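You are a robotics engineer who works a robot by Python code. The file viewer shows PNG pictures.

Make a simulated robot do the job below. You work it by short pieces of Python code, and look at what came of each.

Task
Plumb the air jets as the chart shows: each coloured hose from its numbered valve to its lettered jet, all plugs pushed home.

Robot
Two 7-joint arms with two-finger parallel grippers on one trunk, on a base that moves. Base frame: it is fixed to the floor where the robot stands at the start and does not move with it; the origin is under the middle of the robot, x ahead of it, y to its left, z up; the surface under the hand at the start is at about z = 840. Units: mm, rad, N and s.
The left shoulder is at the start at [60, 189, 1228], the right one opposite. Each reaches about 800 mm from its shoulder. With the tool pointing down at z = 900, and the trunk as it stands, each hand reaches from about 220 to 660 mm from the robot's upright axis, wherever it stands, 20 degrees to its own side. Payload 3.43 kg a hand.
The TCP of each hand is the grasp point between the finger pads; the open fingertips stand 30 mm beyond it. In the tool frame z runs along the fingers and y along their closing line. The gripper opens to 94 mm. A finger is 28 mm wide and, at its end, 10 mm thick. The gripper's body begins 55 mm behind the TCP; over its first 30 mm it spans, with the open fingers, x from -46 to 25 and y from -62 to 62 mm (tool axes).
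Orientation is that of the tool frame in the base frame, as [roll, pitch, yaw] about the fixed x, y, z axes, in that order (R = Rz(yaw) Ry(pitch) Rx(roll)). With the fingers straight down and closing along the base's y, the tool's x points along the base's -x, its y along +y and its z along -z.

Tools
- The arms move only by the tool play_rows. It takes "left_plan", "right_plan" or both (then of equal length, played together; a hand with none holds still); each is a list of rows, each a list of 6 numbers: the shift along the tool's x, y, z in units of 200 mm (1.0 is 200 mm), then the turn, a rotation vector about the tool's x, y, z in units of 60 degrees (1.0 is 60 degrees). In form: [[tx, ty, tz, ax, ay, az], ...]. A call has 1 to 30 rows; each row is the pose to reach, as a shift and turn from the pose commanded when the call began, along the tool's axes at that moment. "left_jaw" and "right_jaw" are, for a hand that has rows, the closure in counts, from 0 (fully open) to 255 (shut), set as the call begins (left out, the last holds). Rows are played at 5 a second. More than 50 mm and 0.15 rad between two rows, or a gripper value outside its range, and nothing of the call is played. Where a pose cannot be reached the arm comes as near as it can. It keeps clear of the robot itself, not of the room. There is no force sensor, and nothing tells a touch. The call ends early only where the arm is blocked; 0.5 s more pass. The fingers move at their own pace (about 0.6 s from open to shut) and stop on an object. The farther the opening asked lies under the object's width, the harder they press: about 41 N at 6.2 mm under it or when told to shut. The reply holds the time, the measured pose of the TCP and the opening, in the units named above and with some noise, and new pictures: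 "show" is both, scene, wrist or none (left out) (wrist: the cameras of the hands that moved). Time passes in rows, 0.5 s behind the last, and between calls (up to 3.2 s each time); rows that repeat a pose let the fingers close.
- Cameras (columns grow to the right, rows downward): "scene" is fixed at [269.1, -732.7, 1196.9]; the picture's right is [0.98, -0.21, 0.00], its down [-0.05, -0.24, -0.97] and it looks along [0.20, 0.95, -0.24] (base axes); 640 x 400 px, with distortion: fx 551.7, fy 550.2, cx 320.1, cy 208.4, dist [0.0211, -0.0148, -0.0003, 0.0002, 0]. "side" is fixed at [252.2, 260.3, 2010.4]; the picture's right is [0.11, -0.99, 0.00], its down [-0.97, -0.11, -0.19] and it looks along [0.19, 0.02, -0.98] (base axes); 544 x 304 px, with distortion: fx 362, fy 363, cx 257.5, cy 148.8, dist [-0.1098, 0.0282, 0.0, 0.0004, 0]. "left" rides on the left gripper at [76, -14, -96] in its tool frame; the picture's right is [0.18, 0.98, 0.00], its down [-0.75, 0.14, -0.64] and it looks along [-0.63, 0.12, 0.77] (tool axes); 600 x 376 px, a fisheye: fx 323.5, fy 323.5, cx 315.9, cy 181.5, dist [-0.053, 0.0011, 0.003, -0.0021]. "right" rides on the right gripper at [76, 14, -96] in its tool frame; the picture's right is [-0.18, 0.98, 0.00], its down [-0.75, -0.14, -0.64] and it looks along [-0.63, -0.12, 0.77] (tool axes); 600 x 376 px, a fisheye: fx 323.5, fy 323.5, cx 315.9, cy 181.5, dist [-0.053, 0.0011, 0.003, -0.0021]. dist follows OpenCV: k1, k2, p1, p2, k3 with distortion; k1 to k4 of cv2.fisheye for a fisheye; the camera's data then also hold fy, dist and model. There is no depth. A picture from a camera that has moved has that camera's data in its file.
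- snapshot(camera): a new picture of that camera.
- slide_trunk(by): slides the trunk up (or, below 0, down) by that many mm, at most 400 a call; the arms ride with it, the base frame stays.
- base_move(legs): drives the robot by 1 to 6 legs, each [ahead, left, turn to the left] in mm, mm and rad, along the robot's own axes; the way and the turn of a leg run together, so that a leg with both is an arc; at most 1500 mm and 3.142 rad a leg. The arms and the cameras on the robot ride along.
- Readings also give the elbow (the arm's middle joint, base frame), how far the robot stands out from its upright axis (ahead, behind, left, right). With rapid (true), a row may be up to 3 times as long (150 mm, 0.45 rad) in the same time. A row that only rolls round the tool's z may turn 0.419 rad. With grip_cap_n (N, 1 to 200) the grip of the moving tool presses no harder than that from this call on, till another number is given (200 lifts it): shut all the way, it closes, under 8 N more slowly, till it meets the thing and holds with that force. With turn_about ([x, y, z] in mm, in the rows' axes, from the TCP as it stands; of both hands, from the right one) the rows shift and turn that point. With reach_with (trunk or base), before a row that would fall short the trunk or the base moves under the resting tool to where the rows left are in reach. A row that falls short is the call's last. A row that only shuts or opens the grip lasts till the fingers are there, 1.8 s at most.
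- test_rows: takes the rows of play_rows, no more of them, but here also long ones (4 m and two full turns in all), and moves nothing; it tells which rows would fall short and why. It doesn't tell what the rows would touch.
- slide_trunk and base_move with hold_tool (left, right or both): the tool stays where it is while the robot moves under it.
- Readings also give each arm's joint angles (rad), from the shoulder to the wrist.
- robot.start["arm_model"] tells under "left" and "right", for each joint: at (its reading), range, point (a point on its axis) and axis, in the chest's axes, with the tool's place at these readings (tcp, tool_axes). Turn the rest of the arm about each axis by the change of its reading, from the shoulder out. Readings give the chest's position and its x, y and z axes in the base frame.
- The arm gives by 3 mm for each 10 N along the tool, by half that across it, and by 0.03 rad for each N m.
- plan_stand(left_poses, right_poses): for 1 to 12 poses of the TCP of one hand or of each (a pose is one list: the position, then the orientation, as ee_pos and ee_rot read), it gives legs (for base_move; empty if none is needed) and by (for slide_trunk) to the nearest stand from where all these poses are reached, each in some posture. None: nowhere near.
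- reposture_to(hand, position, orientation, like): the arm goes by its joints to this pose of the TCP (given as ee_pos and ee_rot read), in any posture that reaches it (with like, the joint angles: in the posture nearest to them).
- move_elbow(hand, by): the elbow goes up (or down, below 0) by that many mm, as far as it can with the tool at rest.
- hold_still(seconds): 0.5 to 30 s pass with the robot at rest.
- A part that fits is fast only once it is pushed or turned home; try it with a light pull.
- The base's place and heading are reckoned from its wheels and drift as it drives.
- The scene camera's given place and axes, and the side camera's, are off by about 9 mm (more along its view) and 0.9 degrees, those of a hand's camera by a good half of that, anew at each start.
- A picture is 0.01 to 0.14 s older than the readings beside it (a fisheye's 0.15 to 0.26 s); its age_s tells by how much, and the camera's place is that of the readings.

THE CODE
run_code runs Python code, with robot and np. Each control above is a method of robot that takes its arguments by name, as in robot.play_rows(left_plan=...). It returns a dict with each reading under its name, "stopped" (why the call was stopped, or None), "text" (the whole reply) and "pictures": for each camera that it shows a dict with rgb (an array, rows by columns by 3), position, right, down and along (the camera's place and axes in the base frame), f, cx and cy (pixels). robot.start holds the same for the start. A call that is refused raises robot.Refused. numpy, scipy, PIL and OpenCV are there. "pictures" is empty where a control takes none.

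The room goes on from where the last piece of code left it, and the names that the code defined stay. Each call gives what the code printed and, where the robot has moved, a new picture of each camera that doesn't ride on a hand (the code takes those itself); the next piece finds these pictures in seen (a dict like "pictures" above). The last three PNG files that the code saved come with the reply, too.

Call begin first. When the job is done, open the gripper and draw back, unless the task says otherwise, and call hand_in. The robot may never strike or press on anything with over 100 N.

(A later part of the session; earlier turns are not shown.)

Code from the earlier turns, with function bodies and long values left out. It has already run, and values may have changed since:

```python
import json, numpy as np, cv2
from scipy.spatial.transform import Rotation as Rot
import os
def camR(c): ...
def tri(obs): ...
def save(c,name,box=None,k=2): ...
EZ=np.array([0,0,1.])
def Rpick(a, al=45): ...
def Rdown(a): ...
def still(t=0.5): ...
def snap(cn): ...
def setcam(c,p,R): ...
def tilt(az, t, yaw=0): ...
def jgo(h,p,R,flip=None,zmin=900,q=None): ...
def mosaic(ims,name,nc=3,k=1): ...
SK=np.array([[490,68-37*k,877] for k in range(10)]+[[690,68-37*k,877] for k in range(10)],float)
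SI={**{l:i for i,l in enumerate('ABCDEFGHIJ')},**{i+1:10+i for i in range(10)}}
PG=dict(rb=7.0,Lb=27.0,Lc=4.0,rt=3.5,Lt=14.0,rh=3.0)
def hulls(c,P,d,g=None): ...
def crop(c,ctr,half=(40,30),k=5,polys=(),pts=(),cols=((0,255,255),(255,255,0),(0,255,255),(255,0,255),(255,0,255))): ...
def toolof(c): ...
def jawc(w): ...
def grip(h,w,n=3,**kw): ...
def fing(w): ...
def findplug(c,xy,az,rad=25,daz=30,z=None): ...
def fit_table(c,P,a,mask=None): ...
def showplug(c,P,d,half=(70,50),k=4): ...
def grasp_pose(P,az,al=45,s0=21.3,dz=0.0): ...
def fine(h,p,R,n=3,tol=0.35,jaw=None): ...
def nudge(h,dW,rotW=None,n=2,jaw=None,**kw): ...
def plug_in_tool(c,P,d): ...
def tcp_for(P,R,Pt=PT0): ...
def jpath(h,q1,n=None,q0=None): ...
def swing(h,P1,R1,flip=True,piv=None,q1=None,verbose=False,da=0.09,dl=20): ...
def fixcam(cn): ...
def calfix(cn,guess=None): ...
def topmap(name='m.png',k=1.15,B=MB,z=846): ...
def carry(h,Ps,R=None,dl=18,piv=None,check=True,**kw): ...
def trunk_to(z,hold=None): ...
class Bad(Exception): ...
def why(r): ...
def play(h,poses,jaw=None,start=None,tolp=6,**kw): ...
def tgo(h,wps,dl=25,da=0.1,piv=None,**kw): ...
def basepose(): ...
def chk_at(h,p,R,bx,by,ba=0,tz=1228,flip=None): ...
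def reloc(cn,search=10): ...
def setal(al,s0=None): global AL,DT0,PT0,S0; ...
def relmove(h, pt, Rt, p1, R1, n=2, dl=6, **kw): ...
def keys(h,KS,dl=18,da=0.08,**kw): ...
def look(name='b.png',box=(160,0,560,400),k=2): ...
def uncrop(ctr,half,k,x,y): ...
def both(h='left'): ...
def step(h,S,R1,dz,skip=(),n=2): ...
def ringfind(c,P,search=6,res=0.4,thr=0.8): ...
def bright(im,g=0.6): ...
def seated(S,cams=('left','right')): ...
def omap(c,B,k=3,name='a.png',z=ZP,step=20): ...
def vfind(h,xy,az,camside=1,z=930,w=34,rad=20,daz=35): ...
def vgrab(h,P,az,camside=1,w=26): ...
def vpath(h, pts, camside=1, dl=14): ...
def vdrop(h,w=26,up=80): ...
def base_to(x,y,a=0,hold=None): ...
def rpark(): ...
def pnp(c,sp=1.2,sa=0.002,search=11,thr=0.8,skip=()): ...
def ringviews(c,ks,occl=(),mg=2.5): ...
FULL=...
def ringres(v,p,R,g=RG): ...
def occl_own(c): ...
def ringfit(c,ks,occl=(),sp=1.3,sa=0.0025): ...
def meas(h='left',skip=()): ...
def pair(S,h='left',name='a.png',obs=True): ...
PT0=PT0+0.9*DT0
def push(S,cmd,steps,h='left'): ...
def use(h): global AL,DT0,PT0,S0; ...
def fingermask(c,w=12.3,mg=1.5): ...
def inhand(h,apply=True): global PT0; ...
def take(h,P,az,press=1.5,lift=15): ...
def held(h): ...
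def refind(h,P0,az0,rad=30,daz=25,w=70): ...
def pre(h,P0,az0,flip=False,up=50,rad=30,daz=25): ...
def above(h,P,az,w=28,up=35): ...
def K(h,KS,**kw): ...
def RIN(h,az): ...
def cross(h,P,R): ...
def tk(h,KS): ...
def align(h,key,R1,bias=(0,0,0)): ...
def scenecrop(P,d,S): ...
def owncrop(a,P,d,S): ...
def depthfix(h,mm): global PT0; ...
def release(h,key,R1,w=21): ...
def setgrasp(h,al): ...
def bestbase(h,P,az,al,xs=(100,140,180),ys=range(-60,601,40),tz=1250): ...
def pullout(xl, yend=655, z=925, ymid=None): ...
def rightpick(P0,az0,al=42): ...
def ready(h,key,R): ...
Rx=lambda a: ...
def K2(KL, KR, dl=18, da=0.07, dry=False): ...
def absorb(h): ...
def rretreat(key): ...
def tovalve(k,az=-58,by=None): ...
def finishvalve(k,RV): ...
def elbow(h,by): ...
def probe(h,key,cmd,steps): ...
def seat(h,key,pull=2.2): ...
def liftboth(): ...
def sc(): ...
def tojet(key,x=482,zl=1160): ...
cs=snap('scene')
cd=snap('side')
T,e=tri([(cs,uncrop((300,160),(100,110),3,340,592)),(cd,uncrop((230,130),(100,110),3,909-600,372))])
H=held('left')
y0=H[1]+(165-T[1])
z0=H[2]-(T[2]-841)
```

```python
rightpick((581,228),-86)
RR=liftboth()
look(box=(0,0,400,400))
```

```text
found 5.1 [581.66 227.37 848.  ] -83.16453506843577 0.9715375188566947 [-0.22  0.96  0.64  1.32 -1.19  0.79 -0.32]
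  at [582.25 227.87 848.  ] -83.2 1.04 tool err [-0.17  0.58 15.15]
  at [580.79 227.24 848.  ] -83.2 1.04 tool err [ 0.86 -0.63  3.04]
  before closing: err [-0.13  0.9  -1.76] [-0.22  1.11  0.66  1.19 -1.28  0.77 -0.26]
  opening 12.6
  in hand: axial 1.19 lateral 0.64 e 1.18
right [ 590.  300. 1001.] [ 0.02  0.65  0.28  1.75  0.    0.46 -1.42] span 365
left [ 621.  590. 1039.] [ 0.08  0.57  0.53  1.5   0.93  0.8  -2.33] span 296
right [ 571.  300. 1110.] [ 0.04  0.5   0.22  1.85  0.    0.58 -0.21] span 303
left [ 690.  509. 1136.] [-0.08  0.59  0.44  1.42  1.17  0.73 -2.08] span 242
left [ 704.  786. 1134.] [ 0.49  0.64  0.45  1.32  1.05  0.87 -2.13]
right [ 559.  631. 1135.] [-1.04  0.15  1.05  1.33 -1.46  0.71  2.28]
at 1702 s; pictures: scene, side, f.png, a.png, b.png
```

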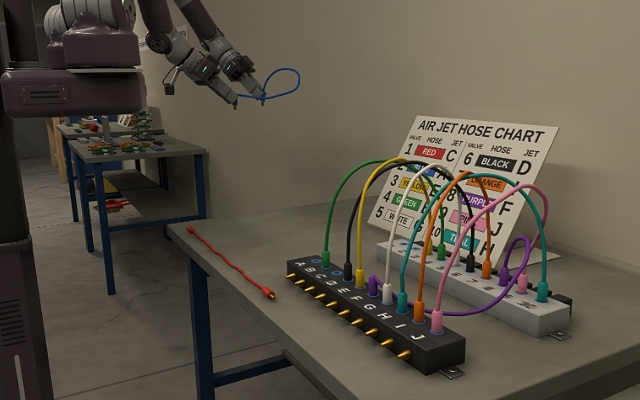

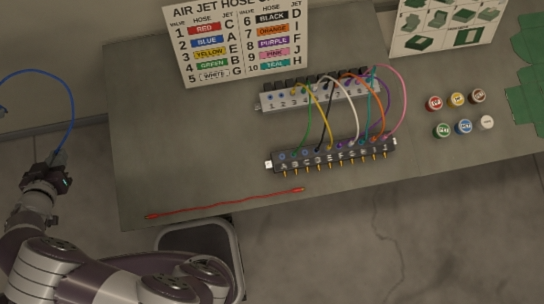

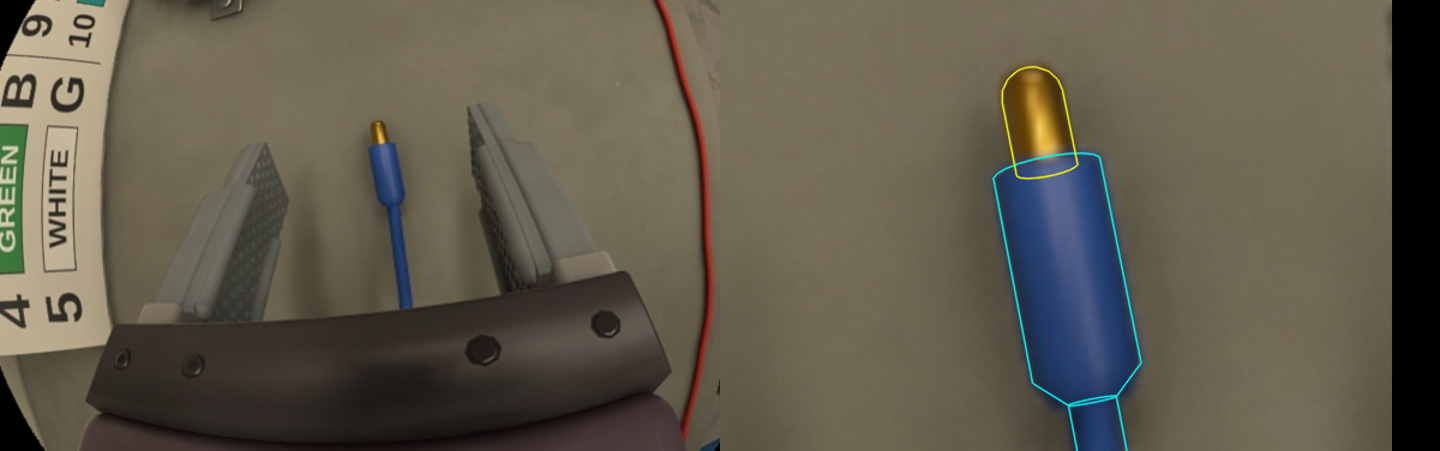

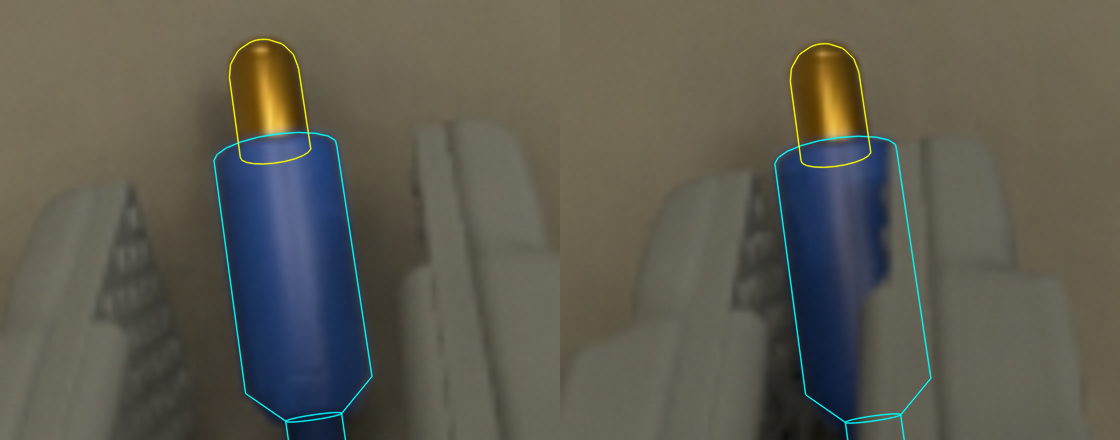

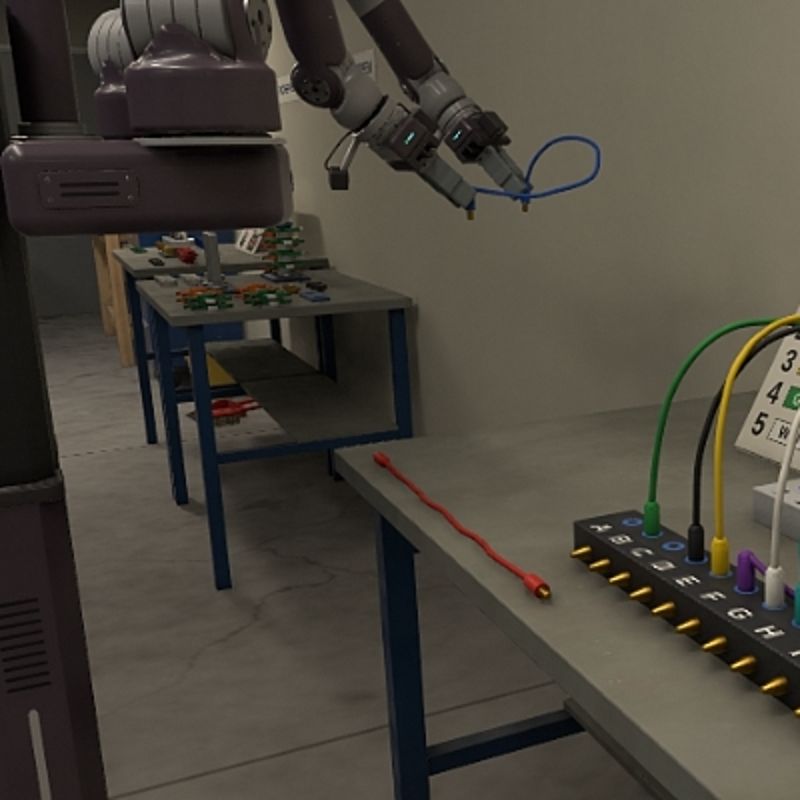

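```python
def standup():
    ims=[]
    def sc(): ims.append(bright(crop(snap('scene'),(240,105),(80,100),3)))
    K('left',[((700,785,1135),tilt(-50,50))],da=0.05)
    trunk_to(1270,'both')
    K('right',[((560,640,940),RR)]);still(1.5);sc()
    K('left',[((700,785,1135),tilt(-50,46))],da=0.05)
    K('right',[((560,640,1030),RR)]);sc()
    trunk_to(1330,'both')
    K('right',[((560,640,1135),RR)]);still(1);sc()
    mosaic(ims,'a.png',3)
standup()
```

```text
left [ 701.  784. 1136.] [ 0.53  0.64  0.5   1.32  1.19  0.95 -2.28] span 209
right [560. 639. 940.] [-1.04  0.72  1.24  0.79 -1.71  0.71  2.61] span 282
left [ 700.  786. 1135.] [ 0.51  0.62  0.47  1.34  1.11  0.92 -2.2 ] span 282
right [ 561.  640. 1031.] [-1.04  0.41  1.22  1.03 -1.6   0.69  2.47] span 226
right [ 560.  639. 1135.] [-1.04  0.13  1.1   1.26 -1.4   0.71  2.21] span 203
at 1717 s; pictures: scene, side, a.png
```

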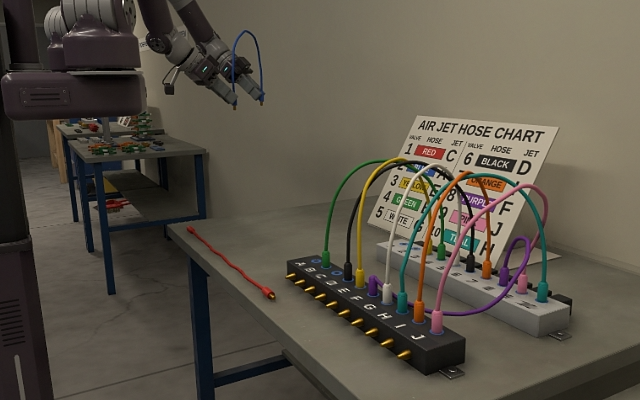

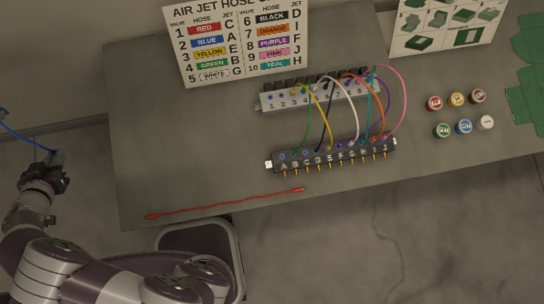

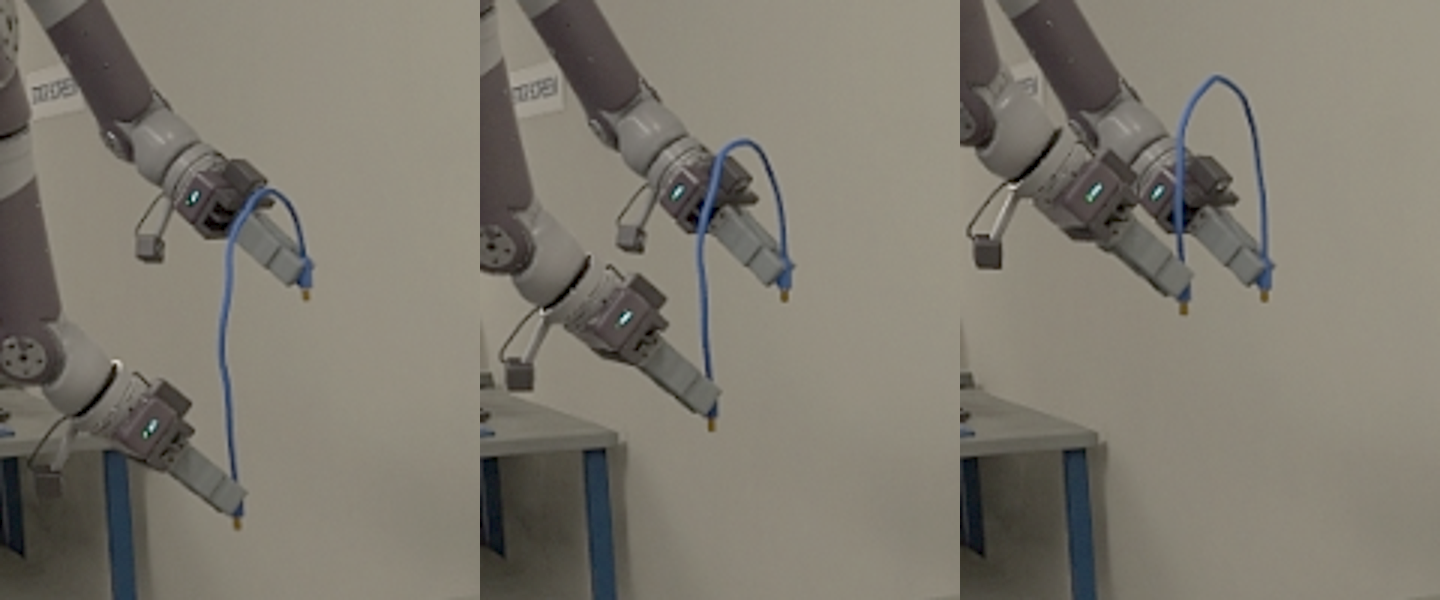

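```python
a=tojet('A',474,1140);save(a,'b.png',k=2)
S=SK[SI['A']]
absorb('right');absorb('right');K('right',[(S+[-8,0,44],RR),(S+[0,0,38],RR)],dl=8);still(.5)
ready('right','A',RR)
```

```text
base [ 63.26 -77.85   0.01] 
right [ 473.   67. 1130.] [-1.1   0.12  1.13  1.27 -1.4   0.74  2.26] span 213
left [ 631.  223. 1142.] [ 0.53  0.62  0.47  1.31  1.06  0.93 -2.16] span 221
right [475.  70. 928.] [-1.1   0.49  1.26  0.94 -1.58  0.73  2.52] span 258
above A [-16.52  -0.58  52.73] 2 0.28408236546205223
right [489.  68. 916.] [-1.06  0.54  1.27  0.89 -1.63  0.71  2.54] span 258
  in hand: axial -0.27 lateral 0.01 e 0.89
  dz 24.0 -> [ 1.08 -0.99 23.61] tilt [-0.01  0.19] n 2 e 0.32
  dz 19.0 -> [ 0.08 -0.31 19.74] tilt [-0.16  0.14] n 2 e 0.39
  dz 16.5 -> [-0.62  0.36 16.08] tilt [-0.04  0.1 ] n 2 e 0.37
  dz 16.5 -> [ 0.3  -0.58 16.12] tilt [-0.08 -0.63] n 2 e 0.40
  dz 16.5 -> [-0.91  0.03 16.46] tilt [0.16 0.19] n 2 e 0.37
at 1733 s; pictures: scene, side, b.png, a.png
```

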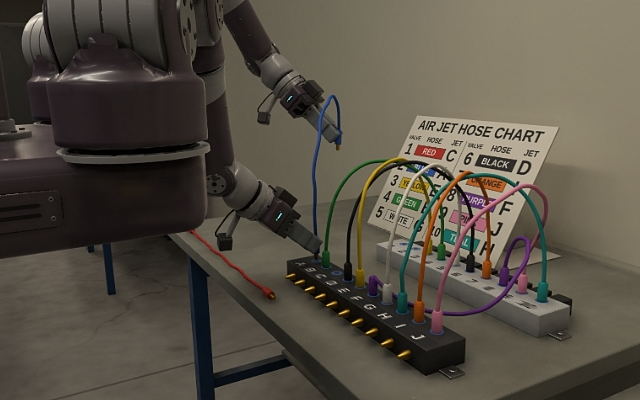

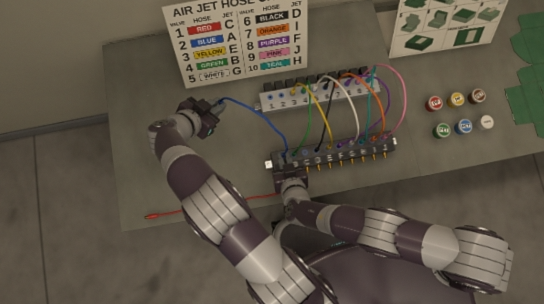

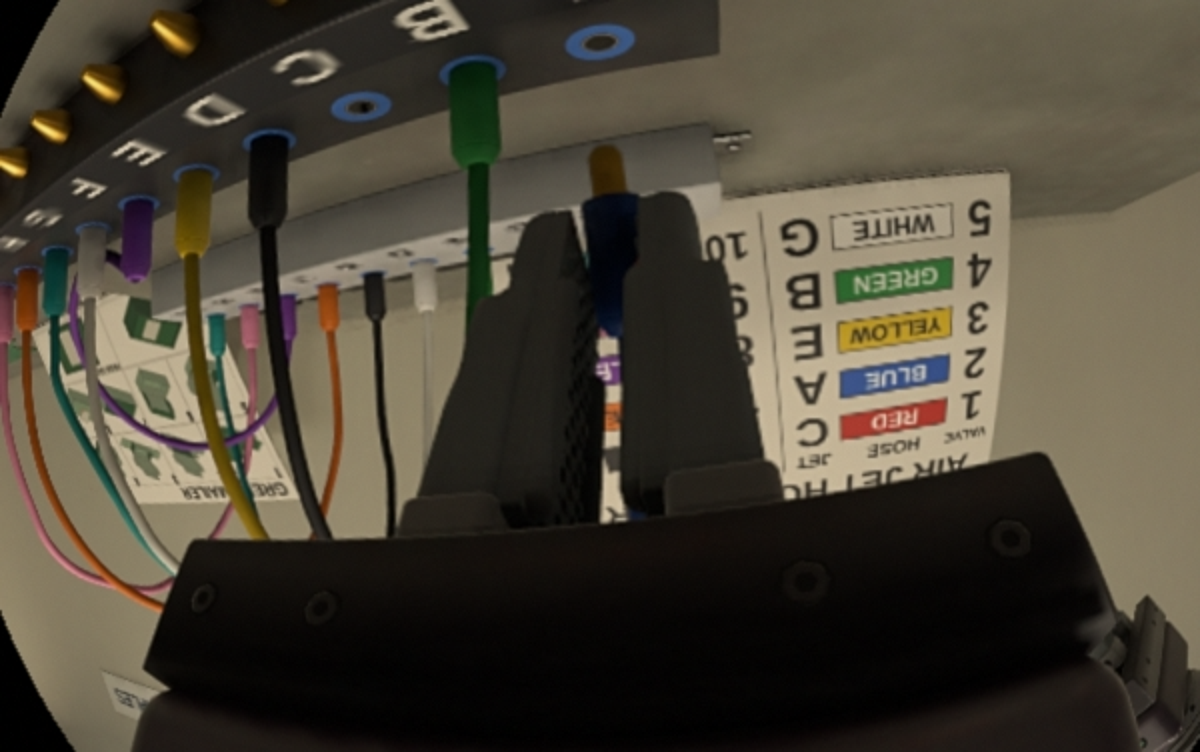

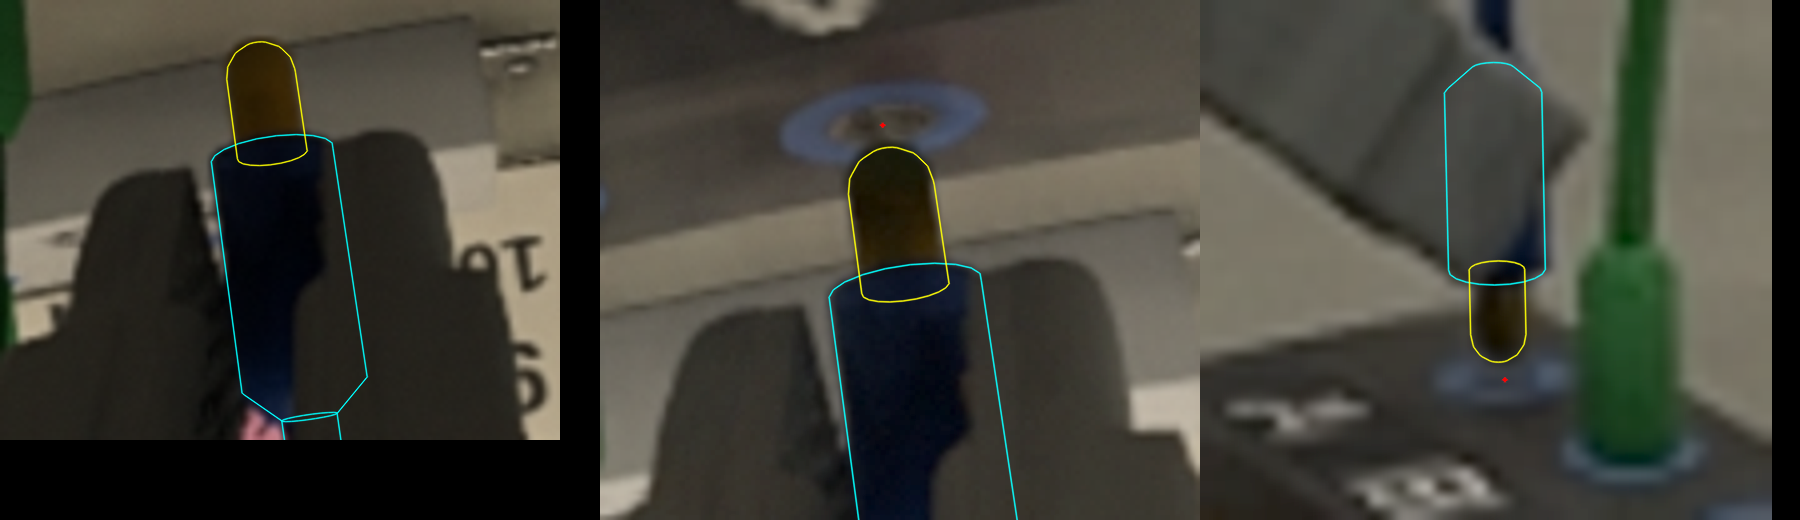

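```python
meas_old=meas;LASTD={}
def plughulls(c,ks,grow=0.5):
    g=dict(PG);g['rb']=PG['rb']+grow
    return [hulls(c,SK[k]-[0,0,0.2],-EZ,g)[0] for k in ks]
def meas(h='left',skip=(),c=None):
    a=snap(h) if c is None else c;pnp(a,skip=skip)
    if a.get('d') is None and h in LASTD:
        d=LASTD[h];a['d']=d.copy();setcam(a,a['position']+d[:3],Rot.from_rotvec(d[3:6]).as_matrix()@camR(a))
    ks=[k for k in range(20) if k not in skip and np.linalg.norm(SK[k]-a['position'])<(210 if k in FULL else 260) and (SK[k]-a['position'])@a['along']>30 and (a['position'][2]-877)/np.linalg.norm(SK[k]-a['position'])>0.13]
    fl=[k for k in FULL if np.linalg.norm(SK[k]-a['position'])<260 and (SK[k]-a['position'])@a['along']>20]
    if ks: ringfit(a,ks,occl_own(a)+plughulls(a,fl))
    if a.get('d') is not None: LASTD[h]=a['d'].copy()
    p,R=toolof(a);return a,p,R,p+R@PT0
use('right')
for i in range(3):
    a,p,R,P=meas_old('right');print('old',P-S,a['n'],round(a['e'],2),a['rad'])
    a,p,R,P=meas('right');print('new',P-S,a['n'],round(a['e'],2),a['rad'])
```

```text
old [-0.85  0.03 16.44] 2 0.37 [4.89 9.7 ]
new [-0.53  0.03 16.31] 4 0.41 [4.88 9.65]
old [-0.81 -0.   16.43] 2 0.37 [4.88 9.68]
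new [-0.43  0.01 16.28] 4 0.42 [4.9  9.63]
old [-0.82 -0.01 16.43] 2 0.37 [4.87 9.68]
new [-0.52  0.03 16.32] 4 0.42 [4.88 9.63]
at 1733 s; pictures: none, as the robot has not moved
```

```python
for i in range(4):
    a,p,R,P=meas('right');e=P-S;print(e)
    if np.hypot(*e[:2])<0.45: break
    relmove('right',p,R,S+[0.1,0,16]-RR@PT0,RR,dl=4)
if seat('right','A'):
    im=release('right','A',RR,20);mosaic([im,bright(crop(snap('scene'),(350,255),(80,60),5),.8)],'a.png',2)
```

```text
[-0.61  0.04 16.35]
[ 0.61  0.28 16.73]
[ 0.41  0.57 15.49]
[-0.58  0.31 15.55]
   11.5:[0.3, -0.3, 12.5] 8.5:[-0.2, 0.1, 10.3] 6.0:[0.0, 0.1, 8.7] 2.0:[0.3, -0.1, 6.0] -2.0:[1.1, -0.3, 2.1] -5.0:[-0.9, 0.5, 0.9] -7.5:[-0.4, 0.3, 0.5] -9.5:[-0.5, 0.5, 0.5] 0.0:[-1.3, 0.9, 0.6] 2.2:[-1.0, 0.6, 0.5] -7.5:[-0.9, 0.6, 0.5] -1.5:[-1.1, 0.7, 0.6]
  seated at 0.45, in pull 0.48, end 0.56 HOLDS
at 1751 s; pictures: scene, side, a.png
```

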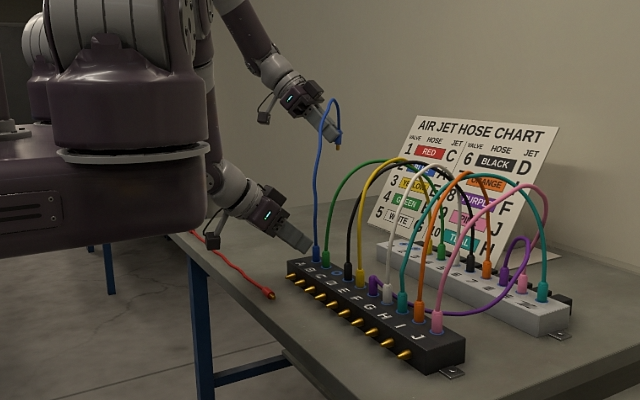

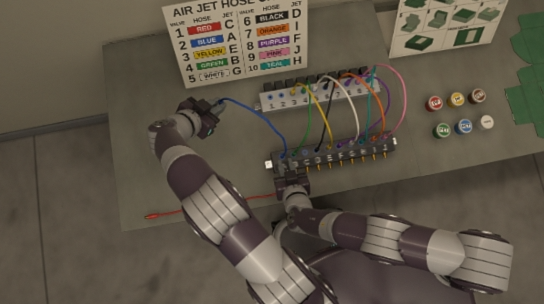

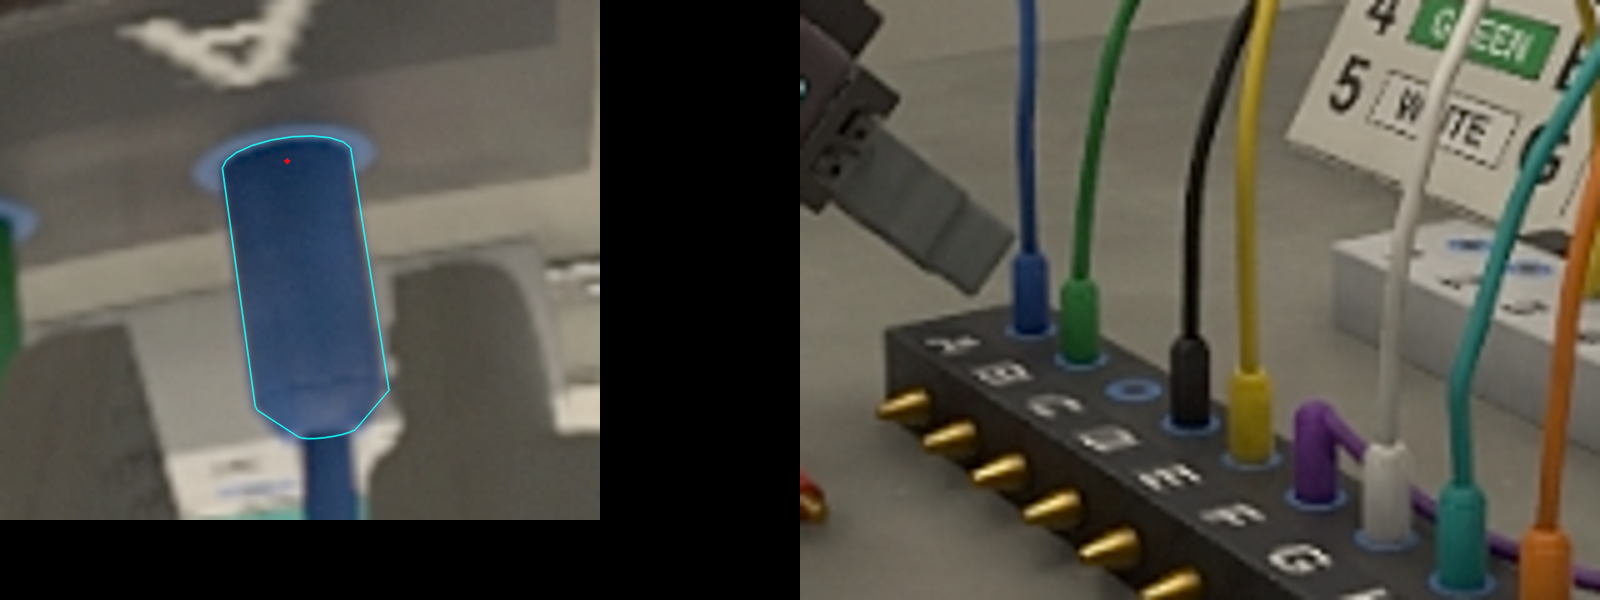

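```python
trunk_to(1258,'both')
rretreat('A')
RV=tovalve(2)
absorb('left')
ready('left',2,RV)
look()
```

```text
right [ 392.   48. 1127.] [-0.85  0.29  0.38  1.53  0.    0.93  0.85] span 302
base [153.3   93.28   0.  ] 
left [690.  34. 917.] [-0.25  0.73  1.    1.02  2.01  0.61 -2.66] span 484
above 2 [-1.22  1.51 40.49] 3 0.21351894945603064
absorb [-0.89 -0.87 -1.06]
  in hand: axial -0.46 lateral -0.04 e 0.97
  dz 24.0 -> [-0.49 -0.32 24.73] tilt [-0.18  0.26] n 3 e 0.28
  dz 19.0 -> [ 0.49 -0.67 19.99] tilt [0.18 0.04] n 3 e 0.33
  dz 16.5 -> [ 0.51  0.63 15.09] tilt [-0.14 -0.37] n 3 e 0.36
  dz 16.5 -> [-0.4   0.57 15.74] tilt [-0.04  0.18] n 3 e 0.33
  dz 16.5 -> [-0.01  0.11 16.4 ] tilt [0.04 0.13] n 3 e 0.35
at 1778 s; pictures: scene, side, a.png, b.png
```

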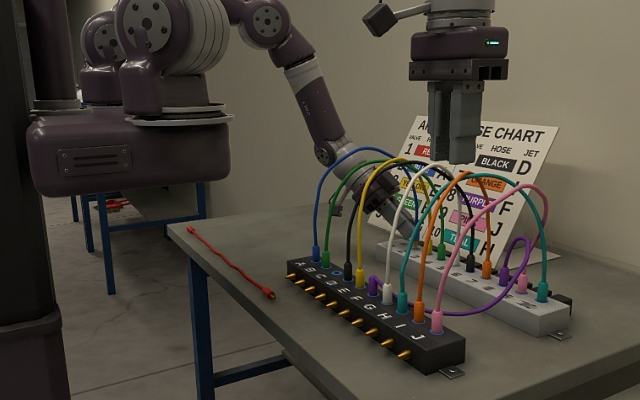

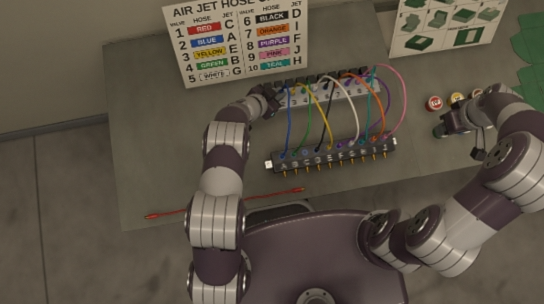

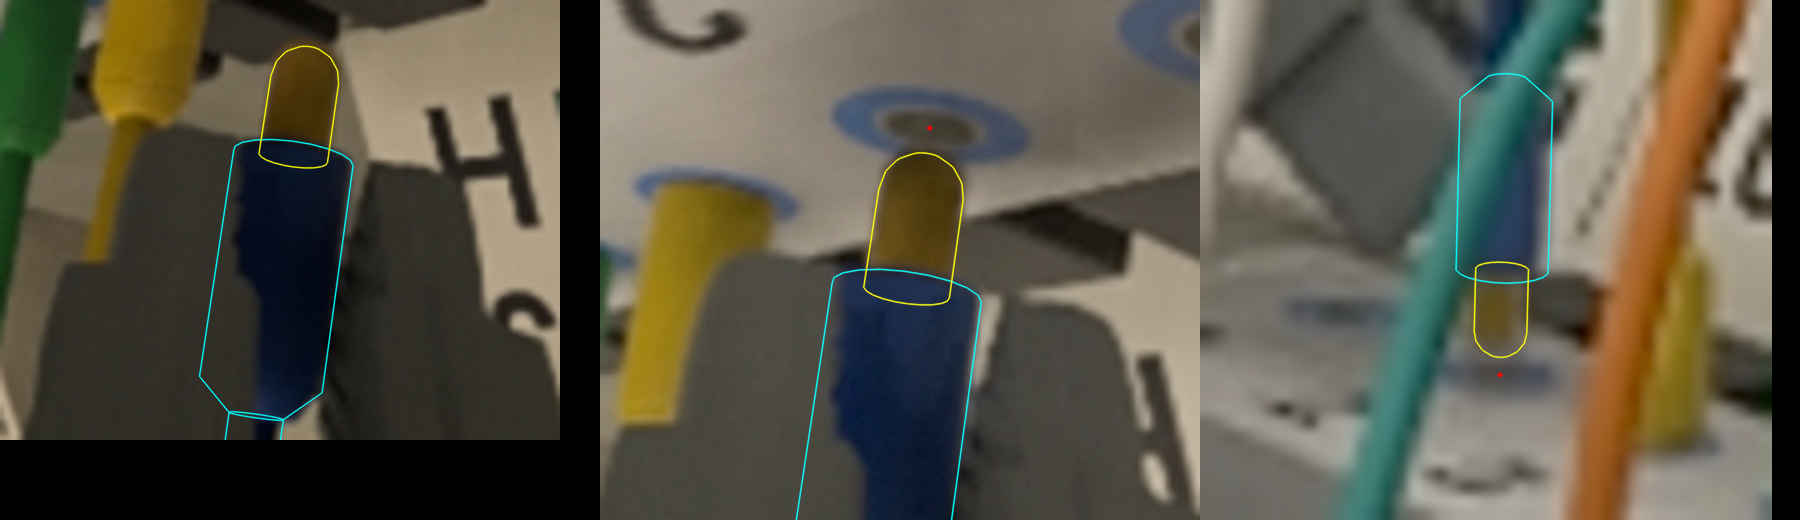

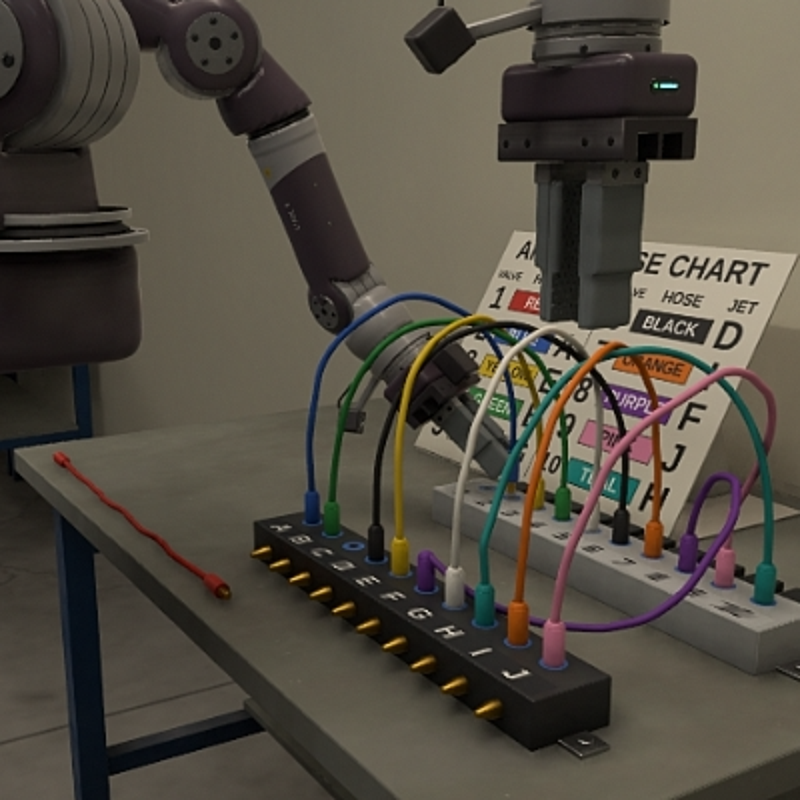

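```python
depthfix('left',0.4);S=SK[SI[2]]
for i in range(4):
    a,p,R,P=meas('left');e=P-S;print(e)
    if np.hypot(*e[:2])<0.6: break
    relmove('left',p,R,S+[0,0,16]-RV@PT0,RV,dl=4)
finishvalve(2,RV)
```

```text
[-0.23  0.47 16.4 ]
   11.5:[0.3, -0.8, 13.6] 8.5:[0.7, -0.8, 10.4] 6.0:[0.8, -0.9, 8.1] 2.0:[0.6, -0.8, 6.0] -2.0:[0.5, -0.5, 3.8] -5.0:[0.1, -0.3, 0.7] -7.5:[-0.2, 0.0, 0.1] -9.5:[-0.2, 0.1, 0.1] 0.0:[-0.2, 0.2, 0.1] 2.2:[-0.5, 0.4, 0.3] -7.5:[-0.4, 0.3, 0.6] -1.5:[-0.0, -0.0, 0.0]
  seated at 0.07, in pull 0.32, end 0.04 HOLDS
at 1793 s; pictures: scene, side, a.png
```

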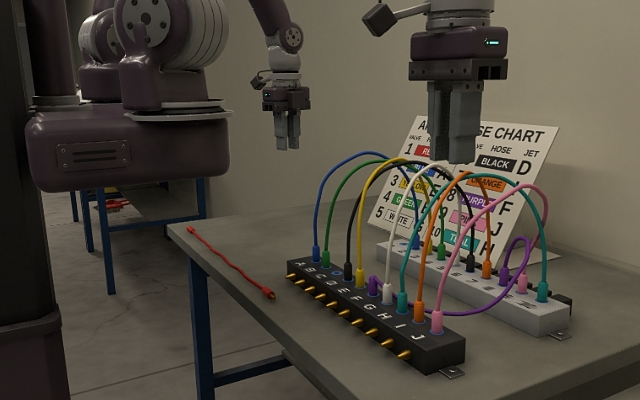

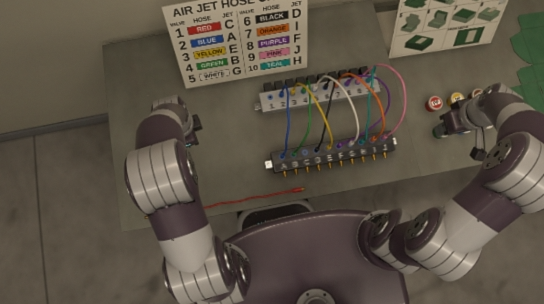

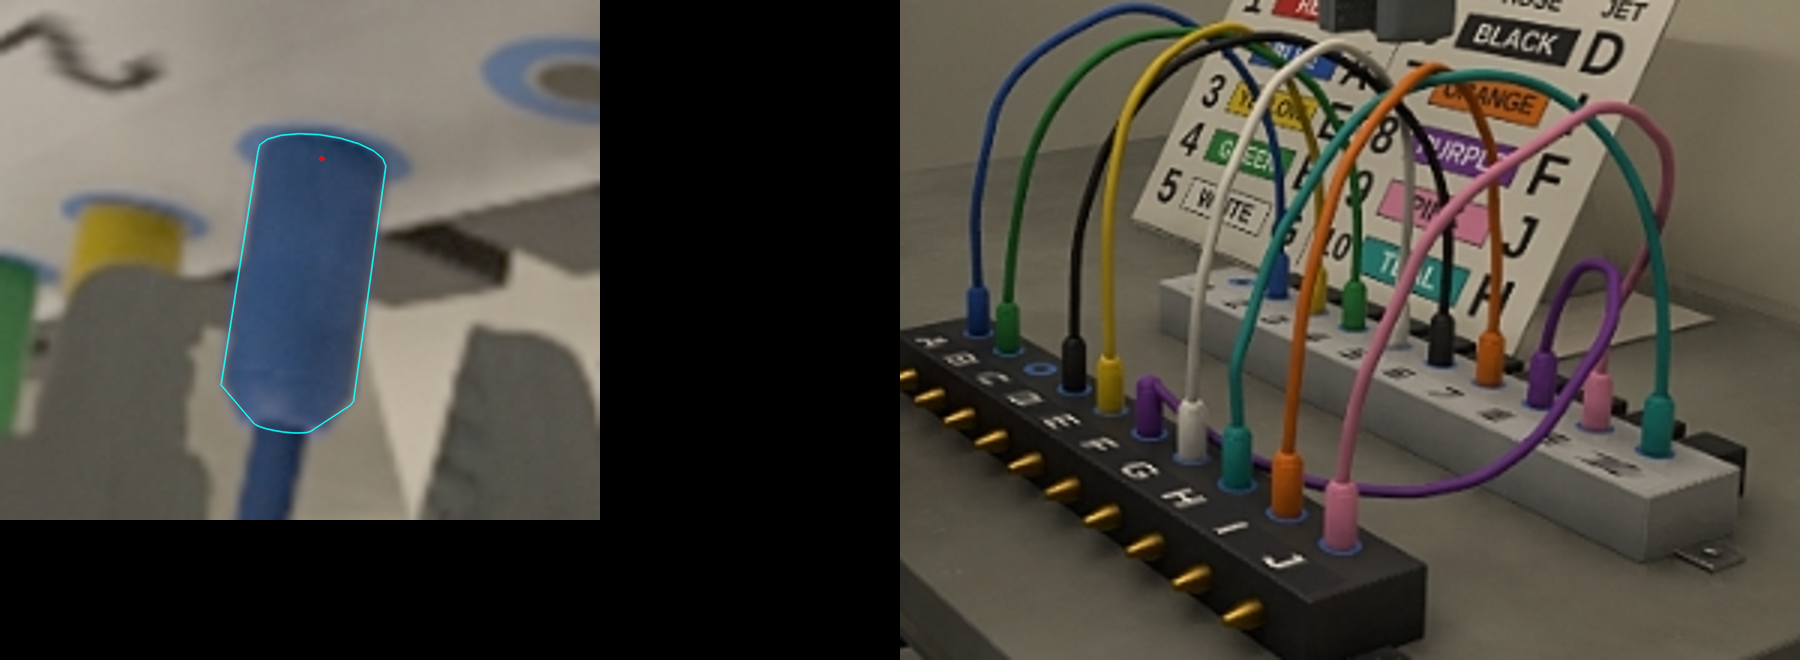

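```python
print(bestbase('left',(380,520),90,42,xs=(0,40,80),ys=range(160,400,40)))
setgrasp('left',42)
base_to(40,260)
jgo('left',(400,500,1030),Rdown(90),flip=False,zmin=930)
P,az=pre('left',(380,520),90);os.replace('a.png','f.png')
if np.linalg.norm(P[:2]-[380,520])<14:
    above('left',P,az);take('left',P,az)
```

```text
[(0.32, 80, 320), (0.31, 80, 280), (0.3, 80, 360), (0.28, 40, 320), (0.27, 80, 240), (0.27, 40, 280)]
base [ 44.91 253.06   0.01] 
found 4.2 [385.76 517.91 848.  ] 89.74293253170578 1.2450940405172455 [-0.32  0.6   1.12  1.36 -1.21  0.75 -0.07]
  at [383.71 517.6  848.  ] 90.0 1.34 tool err [ 2.   -0.86 14.13]
  at [383.93 517.45 848.  ] 89.9 1.45 tool err [0.75 0.25 5.3 ]
  before closing: err [ 0.4   1.09 -2.19] [-0.32  0.81  1.11  1.19 -1.23  0.74 -0.04]
  opening 12.1
  in hand: axial 1.23 lateral 0.09 e 1.30
at 1808 s; pictures: scene, side, f.png, a.png
```

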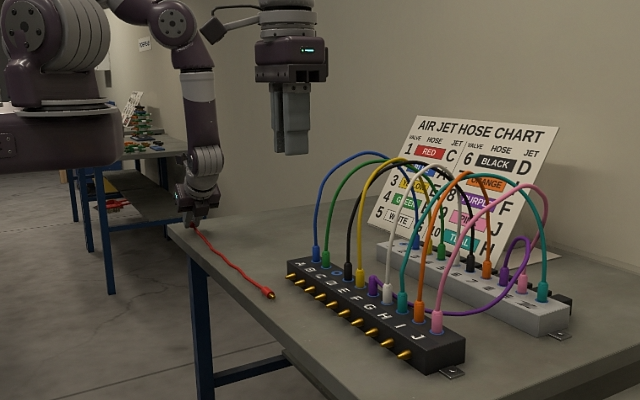

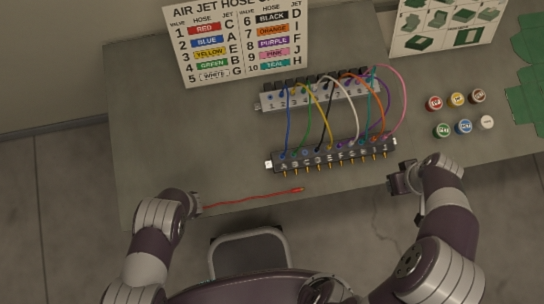

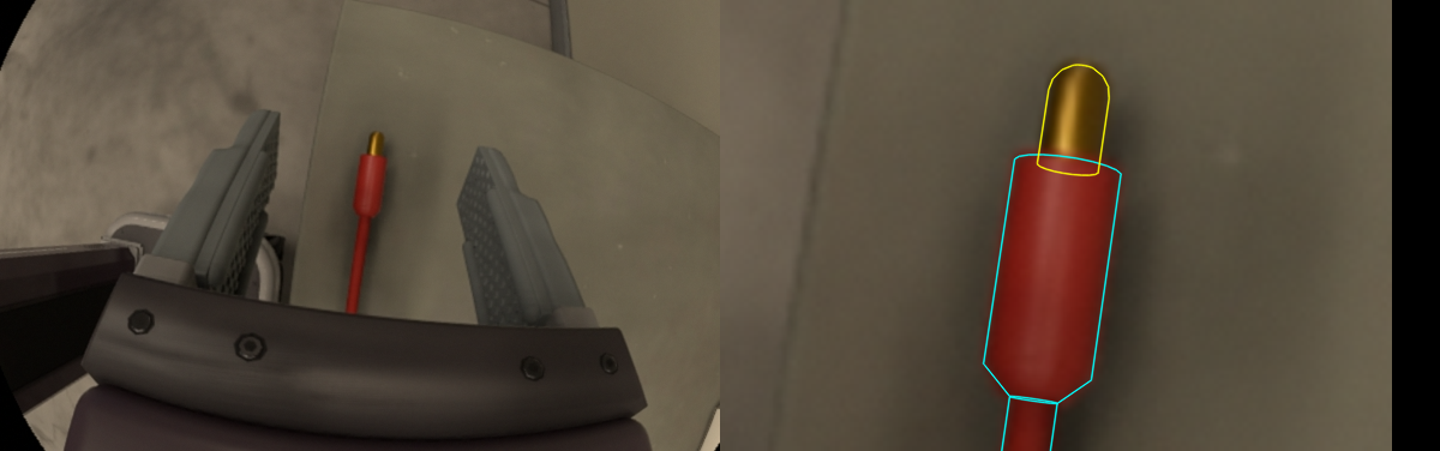

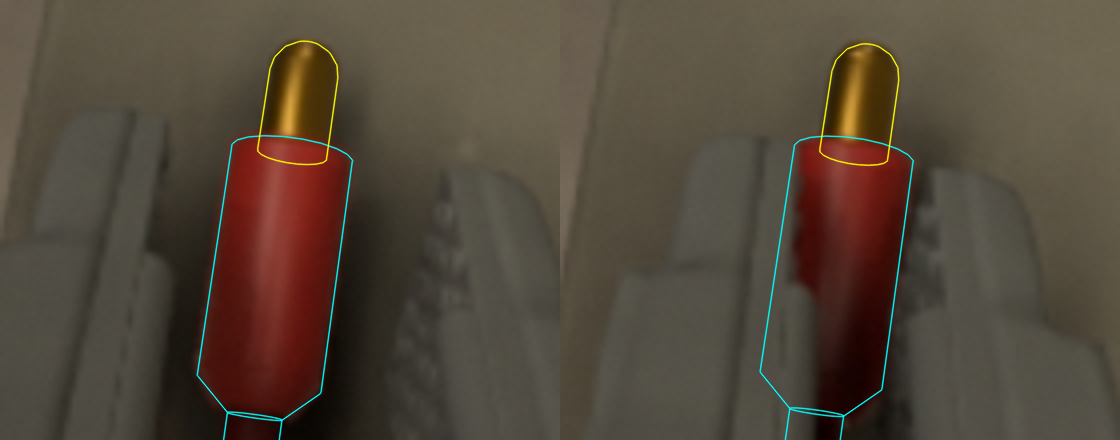

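```python
K('left',[((420,528,890),Rpick(88,20)),((460,545,925),Rdown(88))],dl=12)
bx,by,_=basepose();base_to(100,by+65)
base_to(100,500,0,'left')
K('left',[((510,630,925),tilt(-92,15)),((505,655,925),tilt(-92,32))],dl=10);still(.5)
topmap()
```

```text
left [460. 545. 925.] [ 0.26  0.95  0.01  1.98 -0.02  0.2  -1.85] span 752
base [ 97.61 314.45   0.01] 
base [105.6  501.4    0.01] 
left [504. 655. 926.] [ 0.24  0.82  0.42  1.73  1.04  0.63 -2.85] span 616
at 1822 s; pictures: scene, side, m.png
```

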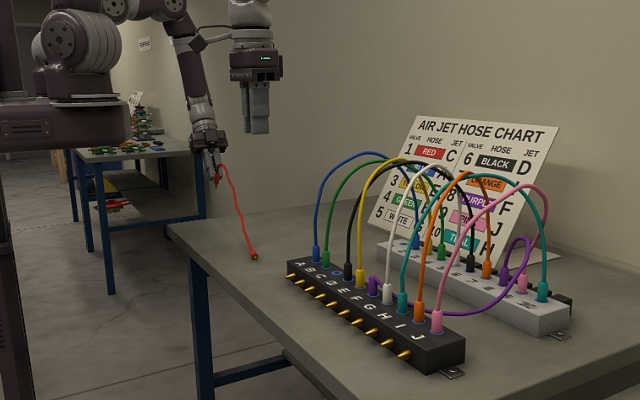

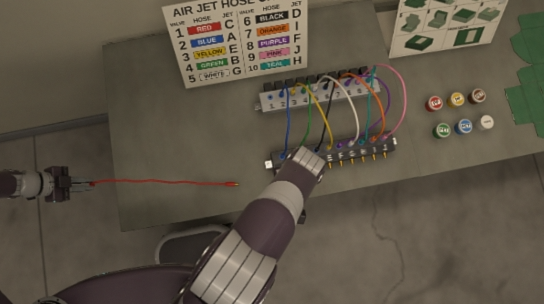

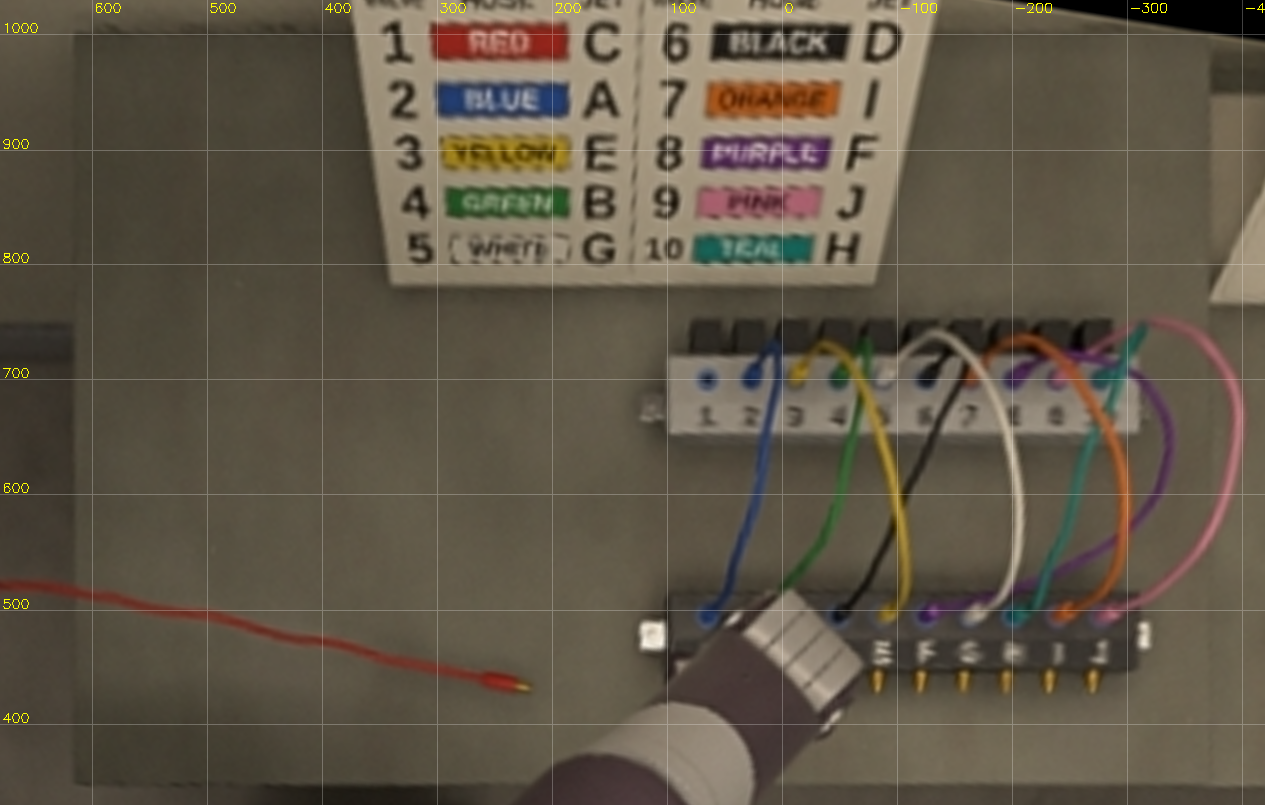

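```python
base_to(85,500,0,'left')
rightpick((434,231),-102)
K('right',[((472,250,905),Rpick(-95,30))],dl=10)
base_to(136,500)
RR=liftboth()
look(box=(0,0,400,400))
```

```text
base [ 85.63 502.23   0.01] 
found 4.8 [440.71 231.92 848.  ] -100.98594594230302 1.1653531230967067 [-0.25  0.72  0.96  1.31 -0.97  0.81 -0.18]
  at [439.94 230.63 848.  ] -101.0 1.38 tool err [ 1.88  0.22 15.87]
  at [438.65 231.48 848.  ] -101.1 1.38 tool err [-0.    0.07  1.66]
  before closing: err [ 0.02  0.87 -0.86] [-0.24  0.92  0.94  1.16 -1.    0.79 -0.16]
  opening 12.4
  in hand: axial 1.55 lateral 0.48 e 1.49
right [474. 249. 905.] [-0.18  0.62  0.92  1.38 -0.98  0.61 -0.37] span 409
base [134.24 498.88   0.01] 
right [ 590.  301. 1000.] [ 0.01  0.55  0.43  1.66  0.    0.5  -1.4 ] span 364
left [ 621.  590. 1041.] [ 0.08  0.69  0.24  1.68  0.95  0.79 -2.35] span 295
right [ 569.  300. 1111.] [ 0.03  0.41  0.38  1.76 -0.    0.59 -0.2 ] span 303
left [ 691.  508. 1135.] [-0.08  0.73  0.16  1.6   1.21  0.71 -2.14] span 242
left [ 706.  786. 1135.] [ 0.48  0.79  0.17  1.47  1.05  0.88 -2.14]
right [ 558.  631. 1133.] [-1.03  0.09  1.19  1.22 -1.42  0.7   2.22]
at 1858 s; pictures: scene, side, f.png, a.png, b.png
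```

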